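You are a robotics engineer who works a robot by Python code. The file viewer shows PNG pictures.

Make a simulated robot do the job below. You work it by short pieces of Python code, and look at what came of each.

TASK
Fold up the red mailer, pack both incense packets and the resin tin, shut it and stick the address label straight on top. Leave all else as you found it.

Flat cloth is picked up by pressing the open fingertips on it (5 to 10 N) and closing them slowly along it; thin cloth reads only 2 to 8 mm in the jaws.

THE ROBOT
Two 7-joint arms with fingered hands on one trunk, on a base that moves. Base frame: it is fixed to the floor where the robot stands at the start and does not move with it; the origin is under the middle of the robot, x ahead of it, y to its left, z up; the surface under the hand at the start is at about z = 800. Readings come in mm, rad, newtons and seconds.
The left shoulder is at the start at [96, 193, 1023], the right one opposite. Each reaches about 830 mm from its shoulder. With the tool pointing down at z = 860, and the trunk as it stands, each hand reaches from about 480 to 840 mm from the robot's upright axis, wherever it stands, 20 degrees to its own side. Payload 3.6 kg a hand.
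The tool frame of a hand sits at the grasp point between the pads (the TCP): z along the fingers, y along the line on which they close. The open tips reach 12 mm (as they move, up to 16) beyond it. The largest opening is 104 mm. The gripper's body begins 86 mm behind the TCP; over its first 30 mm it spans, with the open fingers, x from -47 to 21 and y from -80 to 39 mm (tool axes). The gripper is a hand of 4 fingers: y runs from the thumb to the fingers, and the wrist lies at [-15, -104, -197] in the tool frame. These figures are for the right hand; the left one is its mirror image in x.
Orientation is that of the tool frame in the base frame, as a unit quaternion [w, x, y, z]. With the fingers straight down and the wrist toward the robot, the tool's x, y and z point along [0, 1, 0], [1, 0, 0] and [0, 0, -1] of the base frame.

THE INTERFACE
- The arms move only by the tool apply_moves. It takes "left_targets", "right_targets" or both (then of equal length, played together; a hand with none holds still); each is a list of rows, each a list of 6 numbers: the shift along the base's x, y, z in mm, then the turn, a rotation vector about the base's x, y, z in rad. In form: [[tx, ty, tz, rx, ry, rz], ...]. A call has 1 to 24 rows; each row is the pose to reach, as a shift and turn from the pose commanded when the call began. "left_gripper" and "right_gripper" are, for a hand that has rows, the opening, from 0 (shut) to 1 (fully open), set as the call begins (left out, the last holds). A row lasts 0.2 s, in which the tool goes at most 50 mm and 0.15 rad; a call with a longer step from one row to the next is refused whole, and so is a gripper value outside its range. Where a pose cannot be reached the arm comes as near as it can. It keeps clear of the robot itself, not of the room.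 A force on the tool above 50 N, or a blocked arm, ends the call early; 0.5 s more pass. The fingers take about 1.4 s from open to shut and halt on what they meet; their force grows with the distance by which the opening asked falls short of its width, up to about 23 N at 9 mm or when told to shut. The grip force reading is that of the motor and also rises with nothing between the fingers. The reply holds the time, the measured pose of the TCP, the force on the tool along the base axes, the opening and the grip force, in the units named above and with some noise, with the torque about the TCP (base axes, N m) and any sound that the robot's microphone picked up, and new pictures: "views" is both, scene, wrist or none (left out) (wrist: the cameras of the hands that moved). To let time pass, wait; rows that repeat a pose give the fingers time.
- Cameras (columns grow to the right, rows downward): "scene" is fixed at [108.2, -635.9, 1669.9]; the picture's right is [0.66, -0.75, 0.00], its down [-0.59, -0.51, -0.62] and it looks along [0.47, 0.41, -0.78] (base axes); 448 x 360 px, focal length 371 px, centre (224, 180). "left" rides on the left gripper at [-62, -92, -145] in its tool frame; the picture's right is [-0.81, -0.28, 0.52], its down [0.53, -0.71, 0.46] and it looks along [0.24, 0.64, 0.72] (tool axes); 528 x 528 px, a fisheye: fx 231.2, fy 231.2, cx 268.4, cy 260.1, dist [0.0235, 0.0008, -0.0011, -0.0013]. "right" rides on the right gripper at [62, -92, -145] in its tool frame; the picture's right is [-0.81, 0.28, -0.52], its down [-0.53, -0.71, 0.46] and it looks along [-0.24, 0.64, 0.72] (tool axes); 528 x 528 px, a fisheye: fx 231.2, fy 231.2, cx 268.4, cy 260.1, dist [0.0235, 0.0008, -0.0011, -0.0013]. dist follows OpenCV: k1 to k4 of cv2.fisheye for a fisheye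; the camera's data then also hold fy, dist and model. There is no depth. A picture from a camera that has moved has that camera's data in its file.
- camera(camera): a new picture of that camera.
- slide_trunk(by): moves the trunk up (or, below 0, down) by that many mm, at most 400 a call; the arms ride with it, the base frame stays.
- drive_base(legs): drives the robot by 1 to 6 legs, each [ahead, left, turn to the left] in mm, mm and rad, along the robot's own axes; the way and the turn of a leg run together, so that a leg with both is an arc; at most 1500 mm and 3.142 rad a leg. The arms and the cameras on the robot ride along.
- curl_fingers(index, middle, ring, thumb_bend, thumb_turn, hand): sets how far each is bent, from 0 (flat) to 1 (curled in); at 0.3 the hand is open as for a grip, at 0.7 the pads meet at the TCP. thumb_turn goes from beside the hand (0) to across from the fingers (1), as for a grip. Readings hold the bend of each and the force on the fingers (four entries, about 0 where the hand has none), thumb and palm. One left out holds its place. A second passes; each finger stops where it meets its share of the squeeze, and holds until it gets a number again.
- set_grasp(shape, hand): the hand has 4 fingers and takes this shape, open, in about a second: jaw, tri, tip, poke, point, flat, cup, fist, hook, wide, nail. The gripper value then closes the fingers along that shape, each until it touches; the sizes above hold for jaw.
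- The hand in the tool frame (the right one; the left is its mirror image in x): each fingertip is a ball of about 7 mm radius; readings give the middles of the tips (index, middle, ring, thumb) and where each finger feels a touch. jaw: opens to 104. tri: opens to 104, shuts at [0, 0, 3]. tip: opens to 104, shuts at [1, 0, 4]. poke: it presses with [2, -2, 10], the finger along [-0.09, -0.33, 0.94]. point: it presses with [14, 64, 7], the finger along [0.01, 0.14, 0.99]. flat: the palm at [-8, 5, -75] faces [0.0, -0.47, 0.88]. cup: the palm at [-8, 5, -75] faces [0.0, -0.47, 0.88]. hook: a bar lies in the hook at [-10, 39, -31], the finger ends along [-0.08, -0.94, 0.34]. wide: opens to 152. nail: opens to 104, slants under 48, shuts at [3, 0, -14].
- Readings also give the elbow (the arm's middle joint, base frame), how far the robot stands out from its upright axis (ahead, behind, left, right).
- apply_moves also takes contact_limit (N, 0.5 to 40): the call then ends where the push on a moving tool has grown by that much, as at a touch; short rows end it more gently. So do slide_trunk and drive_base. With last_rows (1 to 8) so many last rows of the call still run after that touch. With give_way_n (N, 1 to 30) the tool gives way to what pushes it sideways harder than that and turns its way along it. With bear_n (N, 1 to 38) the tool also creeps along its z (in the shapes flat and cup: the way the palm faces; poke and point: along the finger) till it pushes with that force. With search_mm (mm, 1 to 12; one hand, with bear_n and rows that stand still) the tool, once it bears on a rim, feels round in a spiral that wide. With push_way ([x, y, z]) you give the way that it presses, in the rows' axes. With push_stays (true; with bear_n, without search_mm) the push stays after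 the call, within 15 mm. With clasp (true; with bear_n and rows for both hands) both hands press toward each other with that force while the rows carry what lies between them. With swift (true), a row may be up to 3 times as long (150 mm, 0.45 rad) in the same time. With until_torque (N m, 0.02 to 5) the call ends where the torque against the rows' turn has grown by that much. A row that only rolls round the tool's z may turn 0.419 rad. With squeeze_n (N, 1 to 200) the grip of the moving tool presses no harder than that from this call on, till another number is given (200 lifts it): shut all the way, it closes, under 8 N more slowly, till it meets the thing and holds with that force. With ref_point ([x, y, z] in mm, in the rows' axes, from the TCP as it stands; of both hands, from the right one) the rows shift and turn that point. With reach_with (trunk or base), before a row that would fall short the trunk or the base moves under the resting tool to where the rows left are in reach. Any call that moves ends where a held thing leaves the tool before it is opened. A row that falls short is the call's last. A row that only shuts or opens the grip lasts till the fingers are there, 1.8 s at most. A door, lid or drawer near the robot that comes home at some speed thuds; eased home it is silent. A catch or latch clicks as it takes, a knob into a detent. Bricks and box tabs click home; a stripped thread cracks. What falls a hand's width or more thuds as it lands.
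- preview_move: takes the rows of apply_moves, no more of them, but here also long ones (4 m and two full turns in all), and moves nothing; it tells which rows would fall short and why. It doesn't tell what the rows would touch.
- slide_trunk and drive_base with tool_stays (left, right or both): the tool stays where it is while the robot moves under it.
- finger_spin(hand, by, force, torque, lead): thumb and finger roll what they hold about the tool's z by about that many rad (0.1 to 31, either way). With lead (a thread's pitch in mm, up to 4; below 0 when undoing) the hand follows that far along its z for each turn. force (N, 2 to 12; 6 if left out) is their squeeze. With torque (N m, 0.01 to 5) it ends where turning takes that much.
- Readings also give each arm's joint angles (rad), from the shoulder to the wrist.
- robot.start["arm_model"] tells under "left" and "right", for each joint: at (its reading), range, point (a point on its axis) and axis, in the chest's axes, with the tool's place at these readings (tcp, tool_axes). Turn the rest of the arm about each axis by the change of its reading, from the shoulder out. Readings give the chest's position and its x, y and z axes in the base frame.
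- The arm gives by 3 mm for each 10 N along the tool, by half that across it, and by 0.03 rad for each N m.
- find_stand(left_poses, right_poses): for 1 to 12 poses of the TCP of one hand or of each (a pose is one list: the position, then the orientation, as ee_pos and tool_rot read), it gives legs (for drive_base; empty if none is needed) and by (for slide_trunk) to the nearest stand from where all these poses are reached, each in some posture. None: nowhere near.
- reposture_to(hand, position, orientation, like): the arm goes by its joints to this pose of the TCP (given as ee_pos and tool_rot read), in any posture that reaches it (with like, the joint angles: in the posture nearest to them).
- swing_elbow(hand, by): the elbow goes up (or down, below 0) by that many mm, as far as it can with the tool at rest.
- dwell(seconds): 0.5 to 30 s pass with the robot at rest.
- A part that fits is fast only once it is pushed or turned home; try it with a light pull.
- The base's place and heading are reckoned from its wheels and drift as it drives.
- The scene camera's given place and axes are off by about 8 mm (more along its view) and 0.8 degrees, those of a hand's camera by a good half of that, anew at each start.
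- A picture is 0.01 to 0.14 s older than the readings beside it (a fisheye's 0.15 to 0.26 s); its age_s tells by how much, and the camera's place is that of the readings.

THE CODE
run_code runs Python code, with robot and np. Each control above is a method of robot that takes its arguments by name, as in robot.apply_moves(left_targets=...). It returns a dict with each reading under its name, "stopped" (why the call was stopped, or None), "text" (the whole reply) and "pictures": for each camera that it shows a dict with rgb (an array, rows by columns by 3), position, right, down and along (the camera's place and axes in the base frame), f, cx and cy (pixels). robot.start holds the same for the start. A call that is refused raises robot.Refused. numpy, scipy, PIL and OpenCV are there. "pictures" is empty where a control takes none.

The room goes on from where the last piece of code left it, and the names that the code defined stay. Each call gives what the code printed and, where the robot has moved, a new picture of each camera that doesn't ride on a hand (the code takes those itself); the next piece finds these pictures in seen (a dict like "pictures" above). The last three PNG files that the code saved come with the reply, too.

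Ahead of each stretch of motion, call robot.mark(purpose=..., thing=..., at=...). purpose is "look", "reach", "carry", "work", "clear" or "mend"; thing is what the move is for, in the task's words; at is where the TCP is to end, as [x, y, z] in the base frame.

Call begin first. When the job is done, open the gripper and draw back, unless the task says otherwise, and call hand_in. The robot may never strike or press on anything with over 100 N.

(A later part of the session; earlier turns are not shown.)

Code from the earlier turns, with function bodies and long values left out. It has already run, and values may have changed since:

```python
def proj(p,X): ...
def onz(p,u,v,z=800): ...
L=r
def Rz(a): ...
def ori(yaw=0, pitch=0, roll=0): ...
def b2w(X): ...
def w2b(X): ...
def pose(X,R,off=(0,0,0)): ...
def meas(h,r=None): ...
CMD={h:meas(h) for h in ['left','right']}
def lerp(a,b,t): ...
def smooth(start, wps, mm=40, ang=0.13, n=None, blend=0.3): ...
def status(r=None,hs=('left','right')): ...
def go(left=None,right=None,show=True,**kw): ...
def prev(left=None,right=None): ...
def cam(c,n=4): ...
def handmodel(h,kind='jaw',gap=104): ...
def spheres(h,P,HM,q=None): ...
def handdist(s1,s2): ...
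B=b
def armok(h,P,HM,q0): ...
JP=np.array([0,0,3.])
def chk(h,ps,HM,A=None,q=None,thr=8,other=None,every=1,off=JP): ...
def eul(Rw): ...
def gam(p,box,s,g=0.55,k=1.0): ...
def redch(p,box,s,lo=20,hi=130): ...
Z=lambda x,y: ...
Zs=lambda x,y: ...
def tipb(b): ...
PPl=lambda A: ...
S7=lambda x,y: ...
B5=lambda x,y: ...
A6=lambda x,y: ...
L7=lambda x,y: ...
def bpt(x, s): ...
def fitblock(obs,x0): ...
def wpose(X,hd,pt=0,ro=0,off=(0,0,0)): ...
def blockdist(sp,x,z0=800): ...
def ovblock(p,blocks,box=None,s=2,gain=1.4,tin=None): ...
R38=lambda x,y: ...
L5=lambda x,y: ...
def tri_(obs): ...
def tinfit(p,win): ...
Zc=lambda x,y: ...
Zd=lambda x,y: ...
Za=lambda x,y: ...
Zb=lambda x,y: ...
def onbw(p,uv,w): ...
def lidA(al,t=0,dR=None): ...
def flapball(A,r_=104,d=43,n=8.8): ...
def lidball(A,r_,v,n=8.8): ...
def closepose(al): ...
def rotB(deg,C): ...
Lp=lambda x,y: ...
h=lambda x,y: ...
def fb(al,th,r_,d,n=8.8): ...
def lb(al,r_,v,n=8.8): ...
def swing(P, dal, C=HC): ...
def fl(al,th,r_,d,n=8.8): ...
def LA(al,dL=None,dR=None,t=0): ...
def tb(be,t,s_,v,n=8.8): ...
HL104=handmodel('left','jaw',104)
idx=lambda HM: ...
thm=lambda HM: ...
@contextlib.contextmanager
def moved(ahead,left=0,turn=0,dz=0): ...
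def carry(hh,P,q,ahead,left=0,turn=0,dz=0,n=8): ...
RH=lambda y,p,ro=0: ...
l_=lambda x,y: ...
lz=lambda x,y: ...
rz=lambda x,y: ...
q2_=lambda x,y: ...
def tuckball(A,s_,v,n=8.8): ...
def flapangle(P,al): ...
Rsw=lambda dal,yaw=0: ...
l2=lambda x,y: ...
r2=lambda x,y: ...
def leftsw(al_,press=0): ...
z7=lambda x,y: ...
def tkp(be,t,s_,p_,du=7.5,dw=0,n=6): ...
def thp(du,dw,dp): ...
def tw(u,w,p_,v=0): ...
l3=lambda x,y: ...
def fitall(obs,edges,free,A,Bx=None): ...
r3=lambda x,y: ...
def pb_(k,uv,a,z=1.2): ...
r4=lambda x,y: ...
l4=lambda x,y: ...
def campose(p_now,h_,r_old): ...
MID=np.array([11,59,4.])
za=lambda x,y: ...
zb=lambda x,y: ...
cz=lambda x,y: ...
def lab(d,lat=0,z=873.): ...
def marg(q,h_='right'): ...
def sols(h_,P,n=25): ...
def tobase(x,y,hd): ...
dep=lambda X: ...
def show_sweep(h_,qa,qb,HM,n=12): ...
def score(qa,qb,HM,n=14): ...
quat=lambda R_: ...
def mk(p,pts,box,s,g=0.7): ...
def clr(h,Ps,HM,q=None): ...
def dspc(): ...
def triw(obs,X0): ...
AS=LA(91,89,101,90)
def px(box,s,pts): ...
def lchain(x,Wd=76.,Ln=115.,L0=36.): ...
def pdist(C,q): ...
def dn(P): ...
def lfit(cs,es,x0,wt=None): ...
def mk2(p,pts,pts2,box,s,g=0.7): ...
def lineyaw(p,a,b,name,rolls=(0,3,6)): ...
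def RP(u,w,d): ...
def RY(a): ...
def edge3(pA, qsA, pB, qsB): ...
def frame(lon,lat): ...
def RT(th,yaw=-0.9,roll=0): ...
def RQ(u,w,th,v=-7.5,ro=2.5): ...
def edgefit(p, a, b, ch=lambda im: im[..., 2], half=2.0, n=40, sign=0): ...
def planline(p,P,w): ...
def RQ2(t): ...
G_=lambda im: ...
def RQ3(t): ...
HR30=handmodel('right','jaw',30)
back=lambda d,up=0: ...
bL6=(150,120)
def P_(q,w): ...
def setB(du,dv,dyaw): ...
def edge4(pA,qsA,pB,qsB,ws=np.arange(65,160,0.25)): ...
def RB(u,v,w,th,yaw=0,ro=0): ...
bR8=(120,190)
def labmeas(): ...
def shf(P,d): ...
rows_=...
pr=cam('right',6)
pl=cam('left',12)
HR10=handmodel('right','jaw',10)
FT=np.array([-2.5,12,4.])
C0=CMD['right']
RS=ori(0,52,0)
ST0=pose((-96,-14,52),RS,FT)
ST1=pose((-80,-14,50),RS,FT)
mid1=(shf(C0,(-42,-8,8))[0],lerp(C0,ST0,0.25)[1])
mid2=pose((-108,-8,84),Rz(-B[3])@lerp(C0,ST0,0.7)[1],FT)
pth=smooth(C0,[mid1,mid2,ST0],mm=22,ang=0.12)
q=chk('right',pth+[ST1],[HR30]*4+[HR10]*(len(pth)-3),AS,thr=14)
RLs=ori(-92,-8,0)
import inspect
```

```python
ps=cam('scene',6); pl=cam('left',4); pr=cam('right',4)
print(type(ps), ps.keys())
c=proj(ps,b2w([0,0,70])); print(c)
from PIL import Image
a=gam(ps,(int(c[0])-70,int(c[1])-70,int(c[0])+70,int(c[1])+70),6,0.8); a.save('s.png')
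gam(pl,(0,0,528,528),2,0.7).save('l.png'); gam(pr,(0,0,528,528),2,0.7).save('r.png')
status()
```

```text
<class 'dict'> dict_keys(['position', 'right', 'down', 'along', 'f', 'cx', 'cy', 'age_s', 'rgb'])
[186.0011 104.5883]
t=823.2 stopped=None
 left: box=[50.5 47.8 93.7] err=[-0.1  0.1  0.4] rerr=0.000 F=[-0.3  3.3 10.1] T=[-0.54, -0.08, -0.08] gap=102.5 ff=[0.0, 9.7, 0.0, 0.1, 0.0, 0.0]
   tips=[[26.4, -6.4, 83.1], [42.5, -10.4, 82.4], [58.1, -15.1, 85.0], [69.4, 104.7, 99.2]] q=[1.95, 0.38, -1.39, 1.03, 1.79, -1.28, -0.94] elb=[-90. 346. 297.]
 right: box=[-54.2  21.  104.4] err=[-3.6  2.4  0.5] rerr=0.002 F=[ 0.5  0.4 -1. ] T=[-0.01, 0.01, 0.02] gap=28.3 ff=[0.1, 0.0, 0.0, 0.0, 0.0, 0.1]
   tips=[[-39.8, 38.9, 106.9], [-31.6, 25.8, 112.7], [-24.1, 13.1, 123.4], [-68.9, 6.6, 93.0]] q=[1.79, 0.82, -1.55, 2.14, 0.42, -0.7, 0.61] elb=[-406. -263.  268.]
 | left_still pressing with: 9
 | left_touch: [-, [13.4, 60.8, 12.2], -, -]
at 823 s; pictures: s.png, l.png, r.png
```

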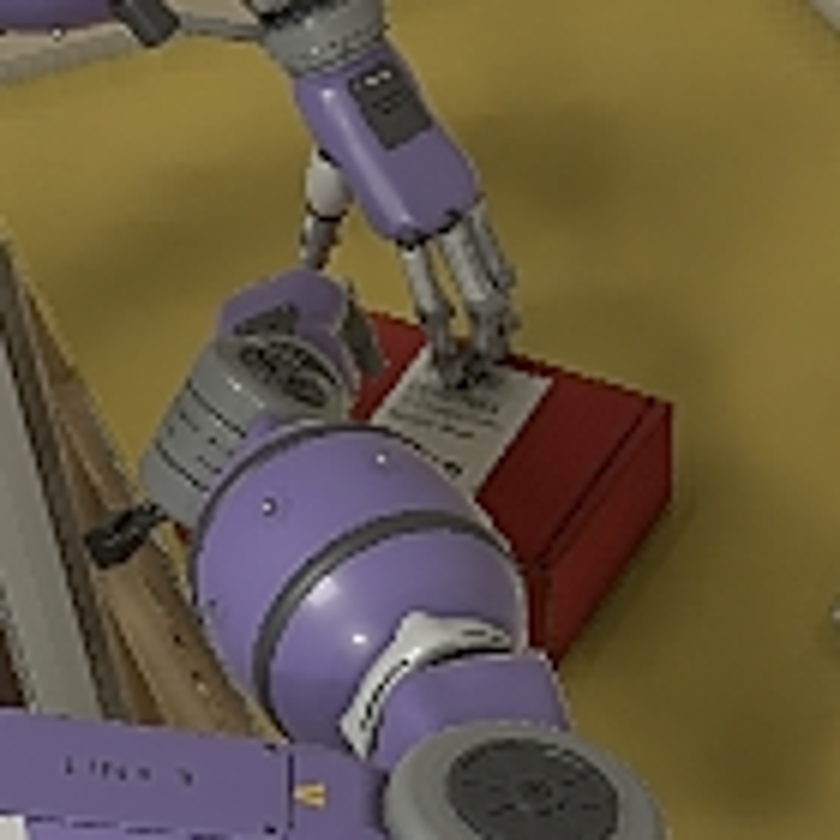

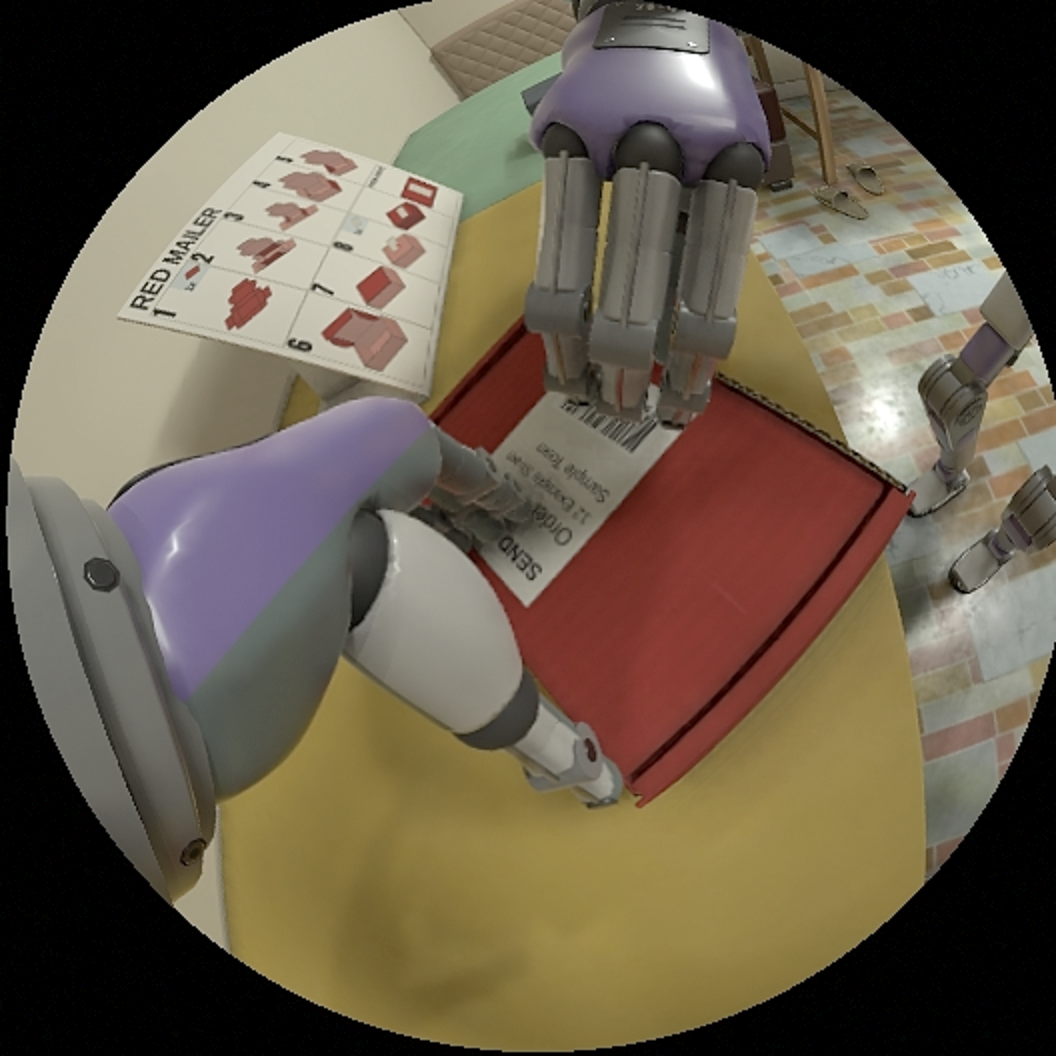

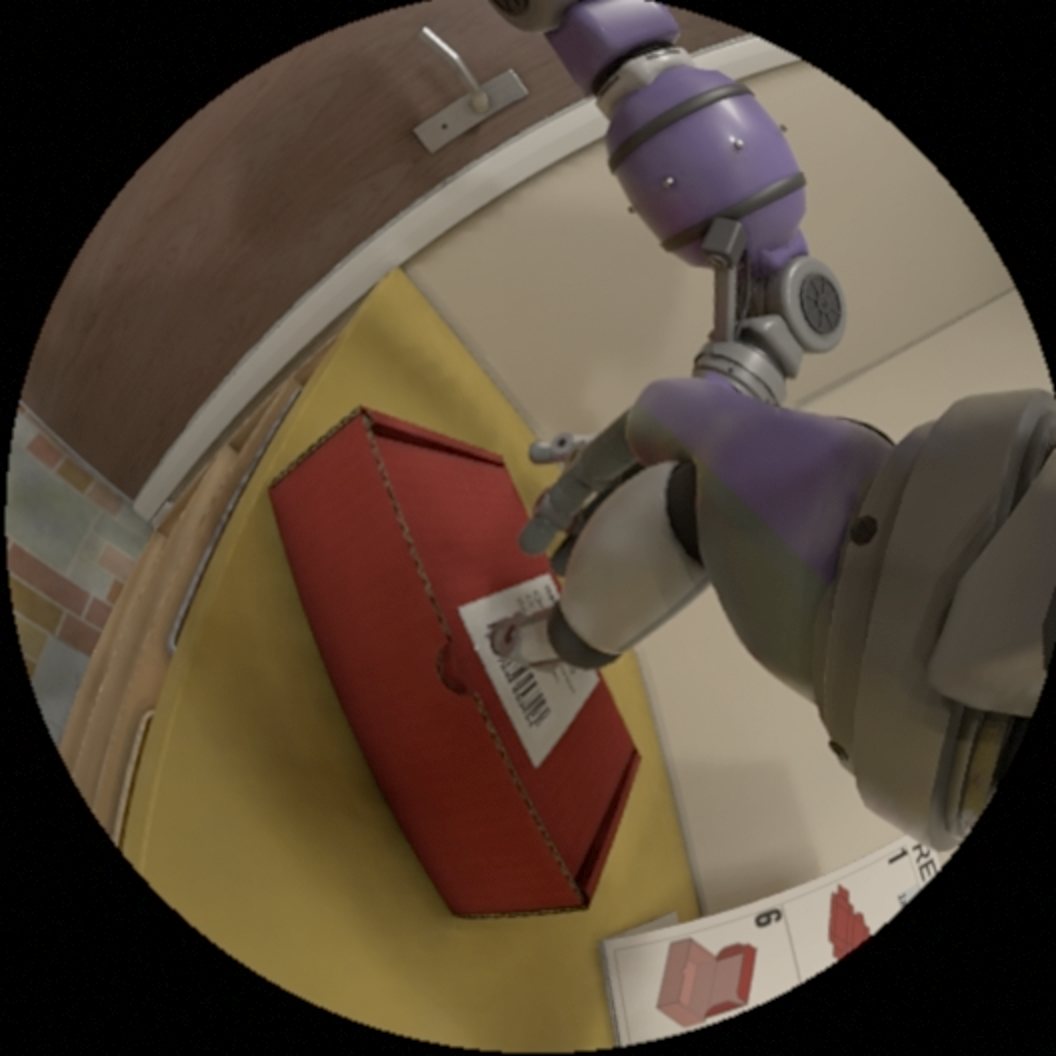

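```python
print(np.round(w2b(ST0[0]+ST0[1]@FT),1), np.round(w2b(ST1[0]+ST1[1]@FT),1))
robot.mark(purpose='reach',thing='red mailer (steady its front wall)',at=[float(x) for x in ST1[0]])
r=go(right=pth,right_gripper=0.1)
pr=cam('right',3); gam(pr,(0,0,528,528),2,0.7).save('r.png')
```

```text
[-96. -14.  52.] [-80. -14.  50.]
t=825.2 stopped=None
 left: box=[50.7 47.9 93.5] err=[0.1 0.2 0.2] rerr=0.000 F=[-1.1  3.5 10.2] T=[-0.5, -0.08, 0.01] gap=102.4 ff=[0.0, 9.5, 0.1, 0.0, 0.1, 0.0]
   tips=[[26.5, -6.3, 82.9], [42.7, -10.3, 82.2], [58.3, -15.0, 84.8], [69.5, 104.8, 99.0]] q=[1.95, 0.38, -1.39, 1.03, 1.79, -1.28, -0.94] elb=[-90. 346. 299.]
 right: box=[-107.8  -10.7   47.4] err=[-1.3  0.8  2.4] rerr=0.004 F=[-0.1 -0.1  0.3] T=[0.0, -0.03, 0.02] gap=9.3 ff=[0.0, 0.0, 0.0, 0.0, 0.1, 0.0]
   tips=[[-97.1, -4.9, 54.5], [-97.6, -22.9, 54.5], [-99.6, -39.0, 57.2], [-113.1, -11.1, 35.8]] q=[0.86, 0.84, -1.14, 2.17, -0.97, -0.81, 1.63] elb=[-539. -221.  125.]
 | left_still pressing with: 9
 | left_touch: [-, [14.6, 62.5, 11.6], -, -]
at 825 s; pictures: scene, r.png
```

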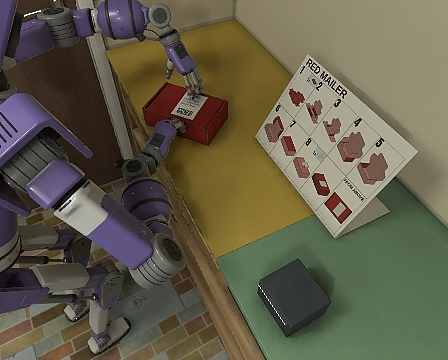

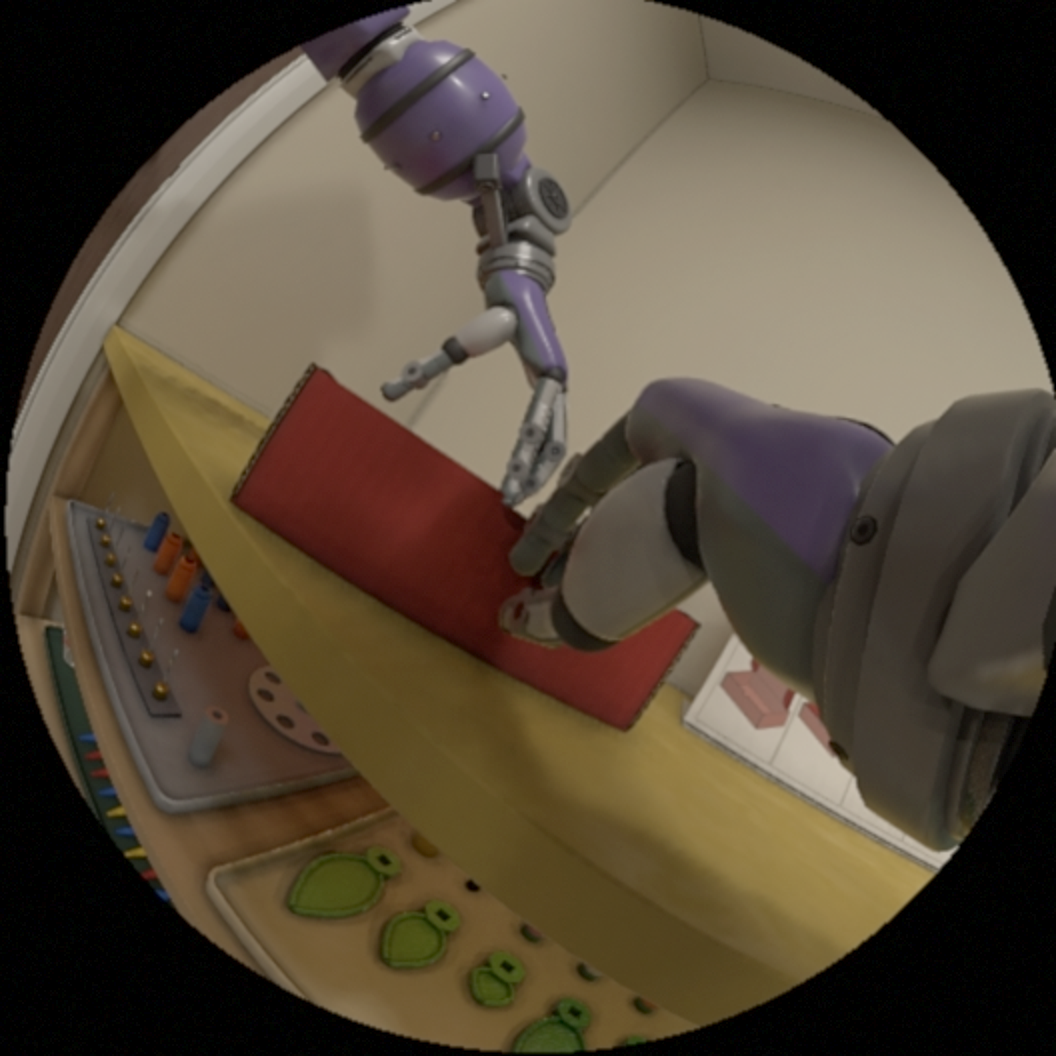

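```python
clr('right',[ST1],HR10)
ps_=[lerp(CMD['right'],ST1,t) for t in np.linspace(0,1,6)[1:]]
r=go(right=ps_,contact_limit=1.5)
```

```text
0 [655.  48. 843.] e 0 [ 0.9  0.8 -1.1  2.1 -1.  -0.8  1.6] {'thumb/ctr': 23}
t=826.8 stopped=stopped in row 5 (right hand): the force on the tool changed by as much as was asked; the commanded pose now lies on the row's line, as far along as the tool got
 left: box=[50.6 47.8 93.5] err=[0.  0.1 0.2] rerr=0.000 F=[-0.   2.9  9. ] T=[-0.52, -0.08, -0.06] gap=102.5 ff=[0.0, 9.3, 0.1, 0.0, 0.1, 0.0]
   tips=[[26.5, -6.4, 82.9], [42.6, -10.4, 82.2], [58.2, -15.1, 84.8], [69.5, 104.7, 99.0]] q=[1.95, 0.38, -1.39, 1.03, 1.79, -1.28, -0.94] elb=[-90. 346. 299.]
 right: box=[-98.4  -9.5  44.6] err=[0. 0. 0.] rerr=0.000 F=[ 0.1  0.1 -0.1] T=[-0.03, 0.02, -0.02] gap=10.0 ff=[0.0, 0.7, 0.0, 0.1, 0.0, 0.0]
   tips=[[-87.7, -3.6, 51.7], [-88.2, -21.6, 51.7], [-90.2, -37.7, 54.5], [-103.7, -9.9, 33.0]] q=[0.87, 0.81, -1.13, 2.14, -0.96, -0.8, 1.62] elb=[-533. -218.  122.]
 | left_still pressing with: 9
 | left_touch: [-, [14.0, 61.6, 11.5], -, -]
 | right_touch: [-, [-10.9, 32.1, 1.0], -, -]
 | stopped in row 5 (right hand): the force on the tool changed by as much as was asked; the commanded pose now lies on the row's line, as far along as the tool got
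at 827 s; pictures: scene
```

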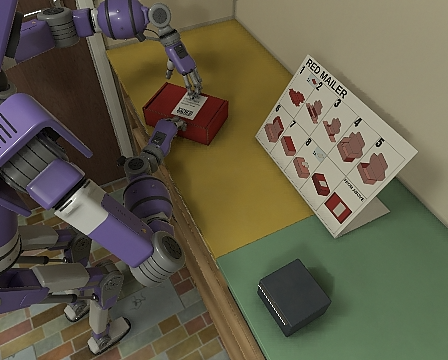

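```python
def tipw(u): return 82.2+(u-42.5)*0.028
def midtip(r=None):
    P=meas('left',r); return w2b(P[0]+P[1]@MID)
print(midtip().round(1), w2b(CMD['left'][0]+CMD['left'][1]@MID).round(1))
m0=w2b(CMD['left'][0]+CMD['left'][1]@MID)
Rm=ori(-100,-7.8,0)
A1=pose((4,-11.7,m0[2]-1.0+0.7),Rm,MID)
A2=pose((-43,-12.5,m0[2]-2.3+1.3),RLs,MID)
s1=[lerp(CMD['left'],A1,t) for t in np.linspace(0,1,7)[1:]]
prev(left=s1+[lerp(A1,A2,t) for t in np.linspace(0,1,8)[1:]])
robot.mark(purpose='work',thing='address label (smooth it down)',at=[float(x) for x in A2[0]])
r=go(left=s1,bear_n=6.5)
print(midtip().round(1), w2b(CMD['left'][0]+CMD['left'][1]@MID).round(1))
print(r['text'][:1500])
```

```text
[ 43.2 -10.8  82. ] [ 43.2 -10.9  81.8]
every row is in reach
left fingertips at the last pose, as now bent (base frame): [[684.0, 58.0, 874.0], [701.0, 63.0, 873.0], [716.0, 67.0, 876.0], [659.0, 173.0, 894.0]]
t=828.4 stopped=None
 left: box=[ 4.4 47.  92.8] err=[0. 0. 0.] rerr=0.000 F=[ 3.  -0.6  4.9] T=[-0.34, -0.18, 0.08] gap=102.5 ff=[0.1, 5.7, 0.0, 0.0, 0.0, 0.0]
   tips=[[-11.6, -10.1, 81.8], [5.1, -13.1, 80.7], [21.1, -14.0, 83.4], [14.8, 106.0, 98.8]] q=[1.93, 0.5, -1.42, 1.37, 1.67, -1.17, -0.56] elb=[-92. 380. 297.]
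 right: box=[-98.4  -9.8  44.4] err=[ 0.  -0.3 -0.2] rerr=0.000 F=[-0.9 -1.  -0.7] T=[0.0, -0.04, -0.02] gap=10.1 ff=[0.0, 1.8, 0.0, 0.0, 0.0, 0.0]
   tips=[[-87.7, -3.9, 51.5], [-88.2, -21.9, 51.5], [-90.2, -38.0, 54.3], [-103.7, -10.2, 32.8]] q=[0.87, 0.81, -1.13, 2.14, -0.96, -0.8, 1.62] elb=[-531. -216.  121.]
 | left_touch: [-, [15.3, 62.3, 10.4], -, -]
 | right_touch: [-, [-11.9, 32.1, -0.3], -, -]
[  5.6 -12.   80.7] [  5.6 -12.   80.7]
time: 828.4
left_ee_pos: [728.1, 132.2, 892.8]
left_tool_rot: [-0.069, 0.995, 0.069, -0.004]
left_contact_force: [3.1, 0.3, 4.9]
left_wrist_torque: [-0.34, -0.18, 0.08]
left_finger_gap: 102.5
left_gripper_force: 0.0
left_shape: jaw
left_bend: [0.3, 0.29, 0.3, 0.3, 0.97]
left_finger forces: [0.1, 5.7, 0.0, 0.0, 0.0, 0.0]
left_fingertips: [[-6.3, 59.9, 2.8], [10.7, 60.2, 3.9], [26.6, 58.1, 1.4], [0.4, -60.2, 2.3]]
left_touch: [-, [15.3, 62.3, 10.4], -, -]
left_joint angles: [1.932, 0.497, -1.419, 1.372, 1.674, -1.169, -0.555]
left_elbow: [536.2, 420.8, 1097.3]
right_ee_pos: [647.1, 47.1, 844.4]
right_tool_rot: [0.26, 0.532, 0.725, 0.353]
right_contact_force: [-0.6, -1.2, -0.7]
right_wrist_torque: [0.0, -0.04, -0.02]
right_finger_gap: 10.1
right_gripper_force: 0.0
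right_shape: jaw
right_bend: [0.66, 0.67, 0.66, 0.67, 1.0]
right_finger forces: [0.0, 1.8, 0.0, 0.0, 0.0, 0.0]
right_fingertips: [[5.9, 12.2, 4.1], [-12.1, 11.9, 3.7], [-28.2, 12.9, 0.5], [-0.4, -12.4, 3.0]]
right_touch: [-, [-11.9, 32.1, -0.3], -, -]
right_joint angles: [0.869, 0.81, -1.133, 2.14, -0.963, -0.796, 1.625]
right_elbow: [296.7, -279.7, 920.9]
left joints allow a turn about the tool's z of: [0.873, -3.316]
trunk travel left (down, up): [-372.0, 165.0]
robot x, y, heading: [157.0, 131.8, -0.067]
stands out: [626.0, 267.0, 387.0, 472.0]
chest position: [213.9, 126.2, 1149.1]
chest axes: [[0.8618, -0.055, -0.5042], [0.0637, 0.998, 0.0], [0.5032, -0.0321, 0.8636]]
at 829 s; pictures: scene
```

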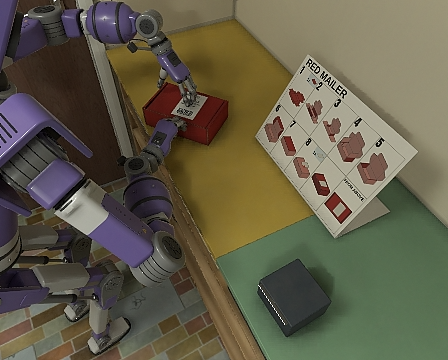

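```python
ps=cam('scene',6); pl=cam('left',4)
c=proj(ps,b2w([0,0,70]))
gam(ps,(int(c[0])-60,int(c[1])-60,int(c[0])+60,int(c[1])+60),7,0.8).save('s.png')
gam(pl,(140,120,480,440),3,0.7).save('l.png')
```

```text
at 829 s; pictures: s.png, l.png
```

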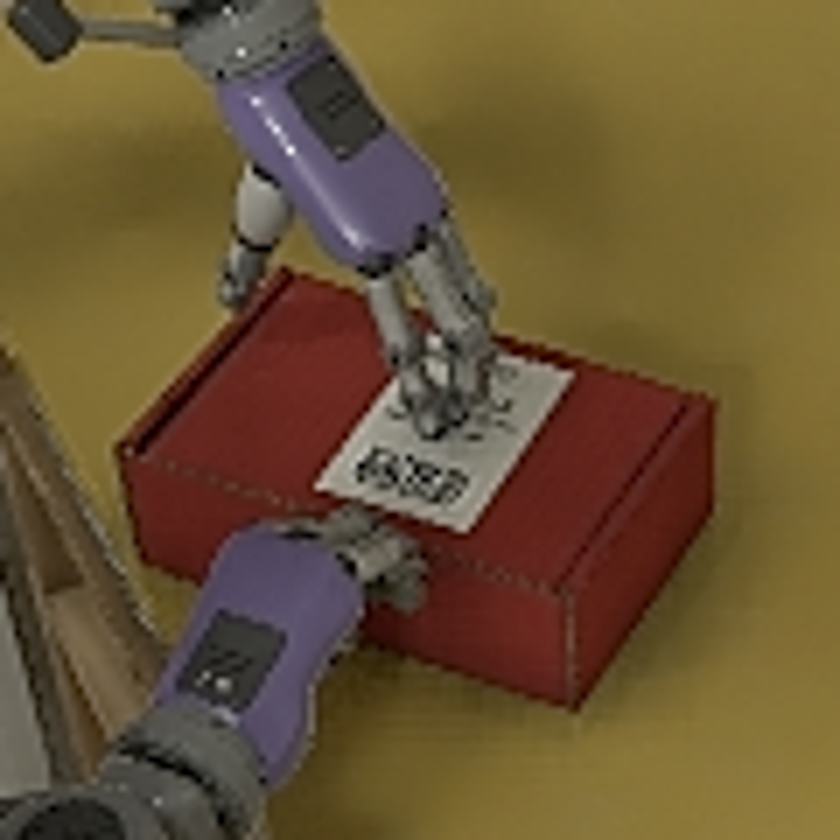

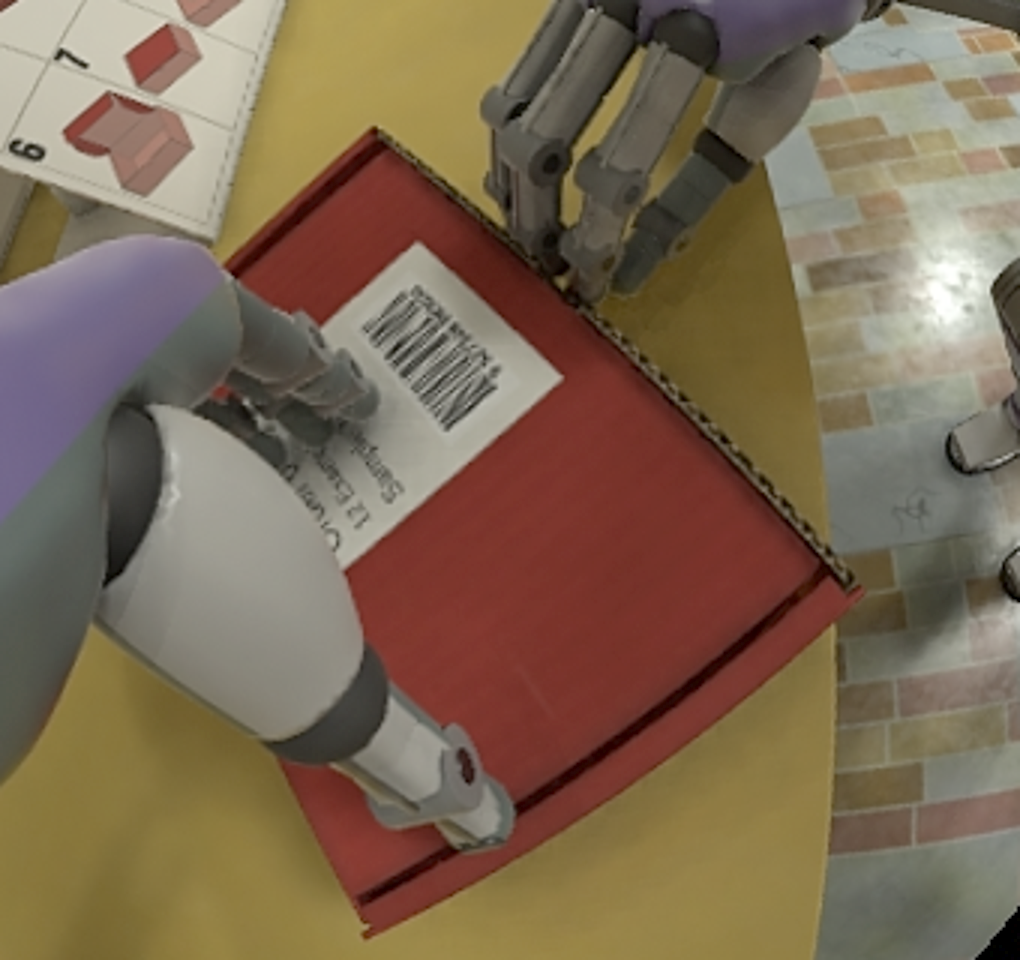

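```python
A2=pose((-45,-12.5,80.7-1.4+0.4),RLs,MID)
s2=[lerp(CMD['left'],A2,t) for t in np.linspace(0,1,8)[1:]]
r=go(left=s2,bear_n=4.5)
print(midtip().round(1), w2b(CMD['left'][0]+CMD['left'][1]@MID).round(1))
ps=cam('scene',6); pl=cam('left',4)
gam(ps,(int(c[0])-60,int(c[1])-60,int(c[0])+60,int(c[1])+60),7,0.8).save('s.png')
gam(pl,(140,120,480,440),3,0.7).save('l.png')
```

```text
t=830.4 stopped=None
 left: box=[-54.3  46.   92.2] err=[0. 0. 0.] rerr=0.000 F=[ 0.8 -0.4  3.7] T=[-0.21, -0.14, 0.05] gap=102.5 ff=[0.1, 4.3, 0.0, 0.0, 0.1, 0.0]
   tips=[[-62.7, -12.6, 80.5], [-45.2, -11.7, 79.6], [-29.7, -12.1, 81.9], [-52.0, 105.0, 100.3]] q=[1.93, 0.57, -1.46, 1.68, 1.51, -1.12, -0.15] elb=[-93. 404. 296.]
 right: box=[-98.4  -9.6  44.5] err=[ 0.1 -0.1 -0.1] rerr=0.000 F=[-1.3  0.9 -0.8] T=[0.01, -0.07, 0.0] gap=10.1 ff=[0.0, 2.0, 0.0, 0.0, 0.0, 0.1]
   tips=[[-87.6, -3.7, 51.6], [-88.2, -21.7, 51.6], [-90.1, -37.8, 54.4], [-103.7, -10.0, 32.9]] q=[0.87, 0.81, -1.13, 2.14, -0.96, -0.8, 1.62] elb=[-531. -215.  122.]
 | left_touch: [-, [15.0, 62.8, 10.8], -, -]
 | right_touch: [-, [-11.8, 32.0, -0.3], -, -]
[-45.3 -12.1  79.3] [-45.3 -12.1  79.3]
at 830 s; pictures: scene, s.png, l.png
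```

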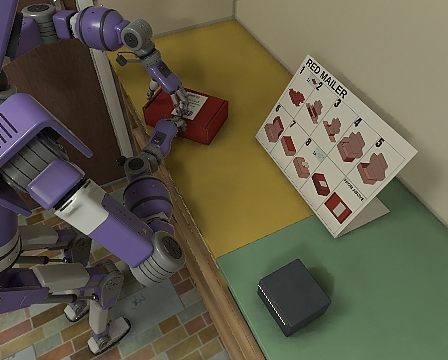

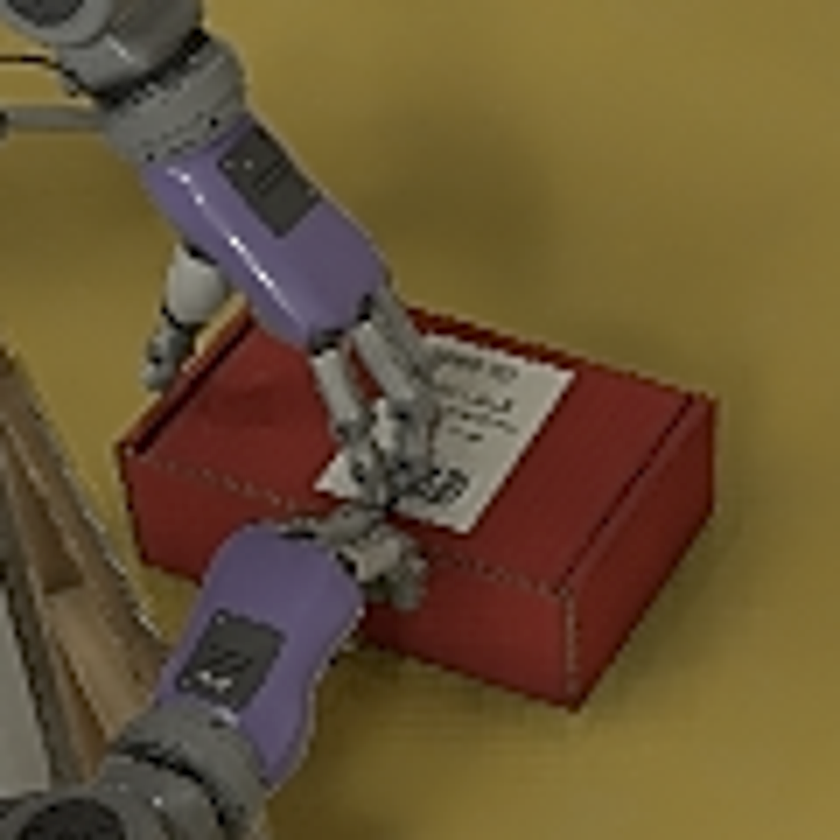

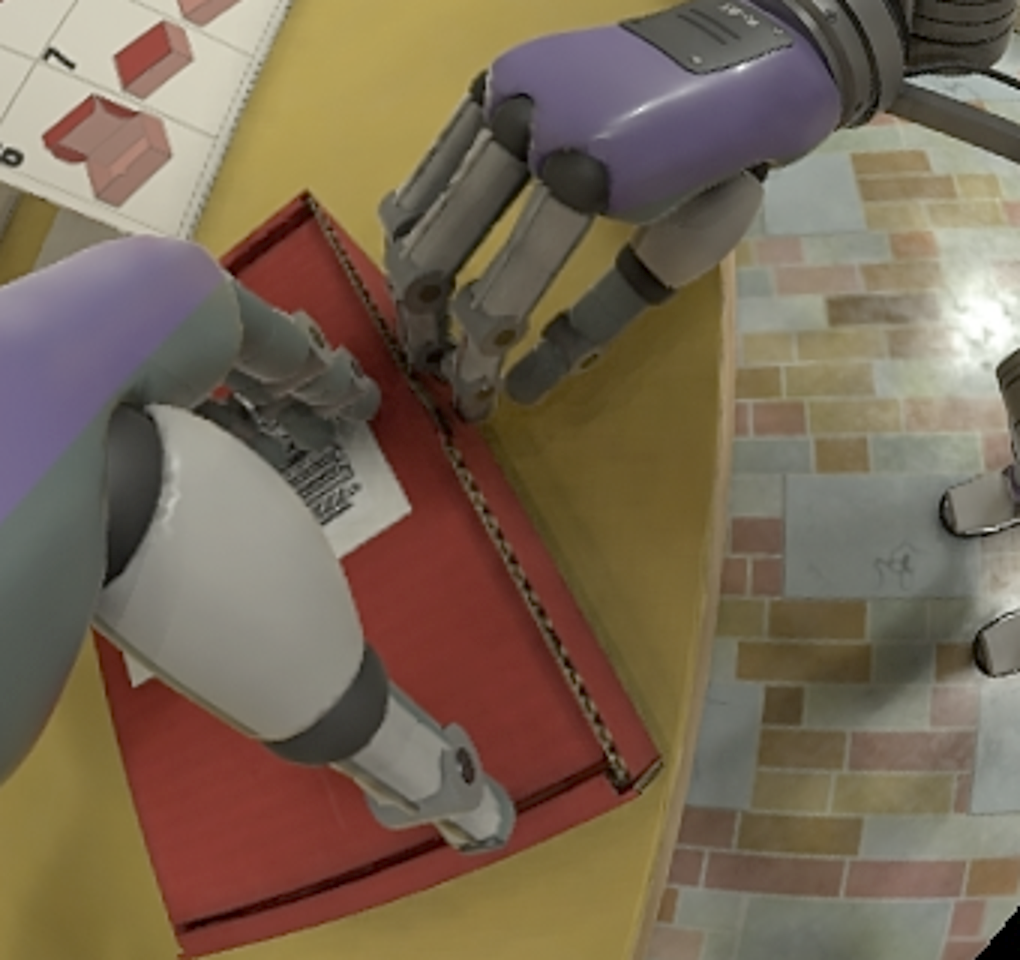

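```python
def back_to(v,u=47):
    m=w2b(CMD['left'][0]+CMD['left'][1]@MID)
    w1=[pose((m[0]+3,m[1],m[2]+9),RLs,MID),pose((u-6,v,tipw(u)+10),RLs,MID),pose((u,v,tipw(u)+1.5),RLs,MID)]
    return smooth(CMD['left'],w1,mm=24,ang=0.1)
p=back_to(-38)
for P in p: print(w2b(P[0]+P[1]@MID).round(1))
prev(left=p)
robot.mark(purpose='work',thing='address label (smooth its right side)',at=[float(x) for x in pose((-45,-39,79.5),RLs,MID)[0]])
r=go(left=p)
print(midtip().round(1))
ps=cam('scene',6)
gam(ps,(int(c[0])-60,int(c[1])-60,int(c[0])+60,int(c[1])+60),7,0.8).save('s.png')
```

```text
[-29.2 -16.2  88.2]
[ -9.6 -22.3  89.9]
[ 10.  -28.4  90.8]
[ 29.7 -34.3  90.9]
[ 47.  -38.   83.8]
every row is in reach
left fingertips at the last pose, as now bent (base frame): [[777.0, 60.0, 881.0], [793.0, 65.0, 880.0], [809.0, 69.0, 883.0], [752.0, 175.0, 900.0]]
t=831.9 stopped=None
 left: box=[37.4 21.1 94.3] err=[-0.6  0.9 -1.7] rerr=0.012 F=[-0.6  0.9  2.7] T=[-0.16, -0.07, -0.03] gap=102.5 ff=[0.1, 2.8, 0.1, 0.0, 0.0, 0.0]
   tips=[[28.3, -37.4, 83.2], [44.9, -36.7, 82.7], [61.3, -37.4, 84.7], [40.3, 80.2, 101.8]] q=[1.93, 0.38, -1.38, 1.16, 1.63, -1.18, -0.53] elb=[-93. 347. 294.]
 right: box=[-98.1  -9.6  44.4] err=[ 0.4 -0.1 -0.2] rerr=0.000 F=[ 0.4  0.2 -0.1] T=[-0.02, -0.01, 0.01] gap=9.6 ff=[0.1, 0.1, 0.0, 0.0, 0.1, 0.0]
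   tips=[[-87.3, -3.7, 51.5], [-86.8, -20.2, 52.4], [-89.8, -37.8, 54.3], [-103.3, -10.0, 32.8]] q=[0.87, 0.81, -1.13, 2.14, -0.96, -0.8, 1.62] elb=[-531. -215.  122.]
 | left_touch: [-, [14.5, 62.8, 11.4], -, -]
[ 45.6 -37.2  82.1]
at 832 s; pictures: scene, s.png
```

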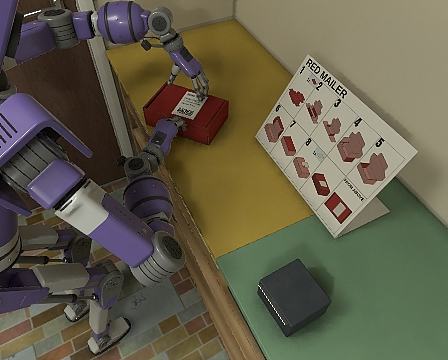

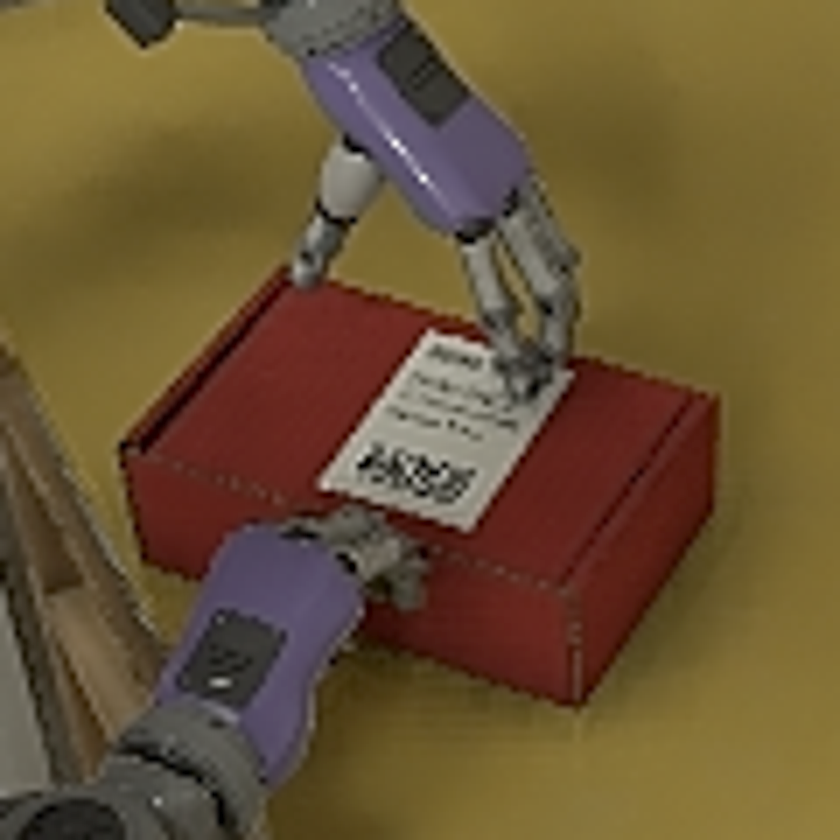

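```python
def stroke(v0,v1,F1=7.0,F2=4.7):
    m=w2b(CMD['left'][0]+CMD['left'][1]@MID)
    A1=pose((5,(v0+v1)/2,m[2]-1.2),RLs,MID)
    s=[CMD['left']]*2+[lerp(CMD['left'],A1,t) for t in np.linspace(0,1,7)[1:]]
    r=go(left=s,bear_n=F1); print(midtip().round(1))
    if r['stopped']: return r
    m=w2b(CMD['left'][0]+CMD['left'][1]@MID)
    if m[2]<78: print('lid sank'); return r
    A2=pose((-47,v1,m[2]-1.1),RLs,MID)
    s=[lerp(CMD['left'],A2,t) for t in np.linspace(0,1,8)[1:]]
    r=go(left=s,bear_n=F2); print(midtip().round(1))
    return r
r=stroke(-38,-39.5)
ps=cam('scene',6); pl=cam('left',4)
gam(ps,(int(c[0])-60,int(c[1])-60,int(c[0])+60,int(c[1])+60),7,0.8).save('s.png')
gam(pl,(140,120,480,440),3,0.7).save('l.png')
```

```text
t=834.0 stopped=None
 left: box=[-2.3 20.1 91.3] err=[0. 0. 0.] rerr=0.000 F=[ 2.5 -0.6  8.1] T=[-0.43, -0.24, 0.15] gap=102.5 ff=[0.1, 7.6, 0.1, 0.0, 0.0, 0.0]
   tips=[[-10.8, -38.6, 80.8], [7.0, -39.3, 80.1], [22.1, -38.3, 82.7], [0.2, 79.3, 98.1]] q=[1.91, 0.45, -1.39, 1.4, 1.55, -1.14, -0.35] elb=[-92. 367. 289.]
 right: box=[-98.   -9.6  44.3] err=[ 0.5 -0.2 -0.3] rerr=0.000 F=[-0.8 -0.3  0.3] T=[0.0, 0.0, 0.03] gap=9.6 ff=[0.0, 0.0, 0.0, 0.0, 0.0, 0.0]
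   tips=[[-87.2, -3.7, 51.4], [-86.7, -20.2, 52.3], [-89.7, -37.8, 54.2], [-103.2, -10.0, 32.7]] q=[0.87, 0.81, -1.13, 2.14, -0.96, -0.8, 1.62] elb=[-529. -216.  124.]
 | left_touch: [-, [14.8, 62.6, 11.1], -, -]
[  6.6 -38.3  79.9]
t=835.9 stopped=None
 left: box=[-55.5  19.3  90.7] err=[0. 0. 0.] rerr=0.000 F=[1.6 0.8 6.7] T=[-0.31, -0.24, 0.11] gap=102.5 ff=[0.0, 5.5, 0.0, 0.1, 0.0, 0.1]
   tips=[[-63.6, -39.3, 79.4], [-45.2, -38.3, 78.5], [-30.7, -38.8, 80.8], [-53.5, 78.4, 98.5]] q=[1.9, 0.48, -1.41, 1.61, 1.47, -1.15, -0.13] elb=[-90. 376. 284.]
 right: box=[-98.   -9.7  43.4] err=[ 0.4 -0.2 -1.2] rerr=0.000 F=[-0.7 -0.4  0.6] T=[-0.04, 0.03, -0.01] gap=9.6 ff=[0.1, 0.0, 0.0, 0.1, 0.0, 0.1]
   tips=[[-87.2, -3.8, 50.5], [-86.7, -20.3, 51.4], [-89.7, -37.9, 53.3], [-103.3, -10.1, 31.8]] q=[0.87, 0.81, -1.13, 2.14, -0.96, -0.8, 1.62] elb=[-529. -216.  124.]
 | left_touch: [-, [15.5, 62.4, 12.3], -, -]
[-46.3 -38.8  78.2]
at 836 s; pictures: scene, s.png, l.png
```

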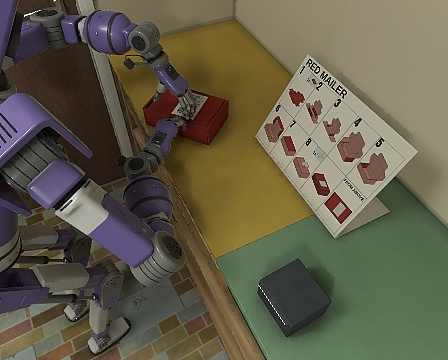

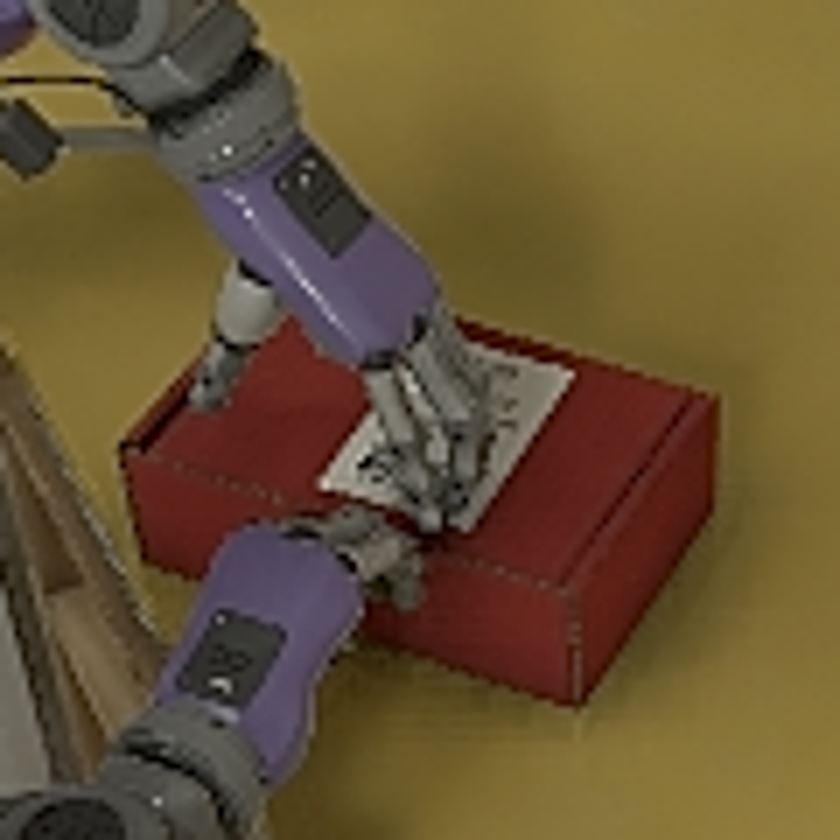

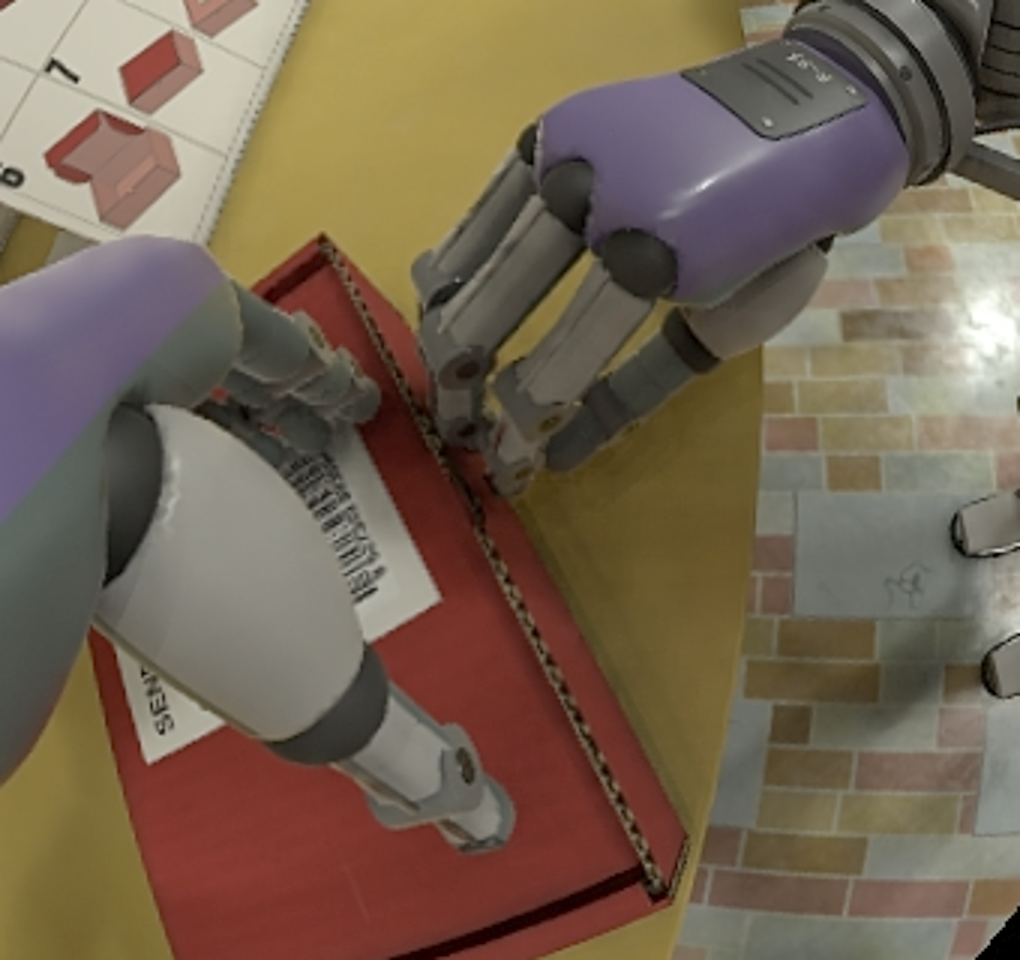

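```python
def back_to(v,u=47):
    m=w2b(CMD['left'][0]+CMD['left'][1]@MID)
    w1=[pose((m[0]+3,m[1],m[2]+13),RLs,MID),pose((u-4,v,tipw(u)+13),RLs,MID),pose((u,v,tipw(u)+2.0),RLs,MID)]
    return smooth(CMD['left'],w1,mm=22,ang=0.1)
p=back_to(15)
for P in p: print(w2b(P[0]+P[1]@MID).round(1))
prev(left=p+[pose((5,14,81),RLs,MID),pose((-47,13.5,79),RLs,MID)])
robot.mark(purpose='work',thing='address label (smooth its left side)',at=[float(x) for x in pose((-47,13.5,79),RLs,MID)[0]])
r=go(left=p)
print(midtip().round(1))
ps=cam('scene',6)
gam(ps,(int(c[0])-60,int(c[1])-60,int(c[0])+60,int(c[1])+60),7,0.8).save('s.png')
```

```text
[-34.5 -33.1  89.9]
[-17.6 -22.7  92.2]
[ -0.6 -12.2  93.2]
[16.4 -1.6 93.9]
[33.5  8.8 93.5]
[47.  15.  84.3]
every row is in reach
left fingertips at the last pose, as now bent (base frame): [[670.0, 81.0, 877.0], [687.0, 85.0, 876.0], [702.0, 89.0, 879.0], [645.0, 195.0, 897.0]]
t=837.5 stopped=None
 left: box=[34.7 74.  94.1] err=[-3.3  0.8 -2.4] rerr=0.017 F=[-1.1  0.1  2.4] T=[-0.19, -0.01, -0.08] gap=102.5 ff=[0.0, 2.5, 0.1, 0.0, 0.0, 0.0]
   tips=[[25.9, 15.6, 82.2], [42.0, 15.9, 80.7], [58.8, 15.7, 83.7], [37.4, 133.0, 102.5]] q=[1.89, 0.54, -1.33, 1.34, 1.6, -1.22, -0.51] elb=[-90. 398. 286.]
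 right: box=[-98.1  -9.9  43.4] err=[ 0.4 -0.4 -1.2] rerr=0.000 F=[-0.9 -0.1 -0.7] T=[-0.02, 0.0, 0.0] gap=9.6 ff=[0.0, 0.1, 0.0, 0.1, 0.1, 0.0]
   tips=[[-87.3, -4.0, 50.5], [-86.8, -20.5, 51.4], [-89.8, -38.1, 53.3], [-103.3, -10.3, 31.8]] q=[0.87, 0.81, -1.13, 2.14, -0.96, -0.8, 1.62] elb=[-529. -216.  124.]
 | left_touch: [-, [15.3, 62.0, 12.1], -, -]
[43.2 15.9 81.1]
at 838 s; pictures: scene, s.png
```

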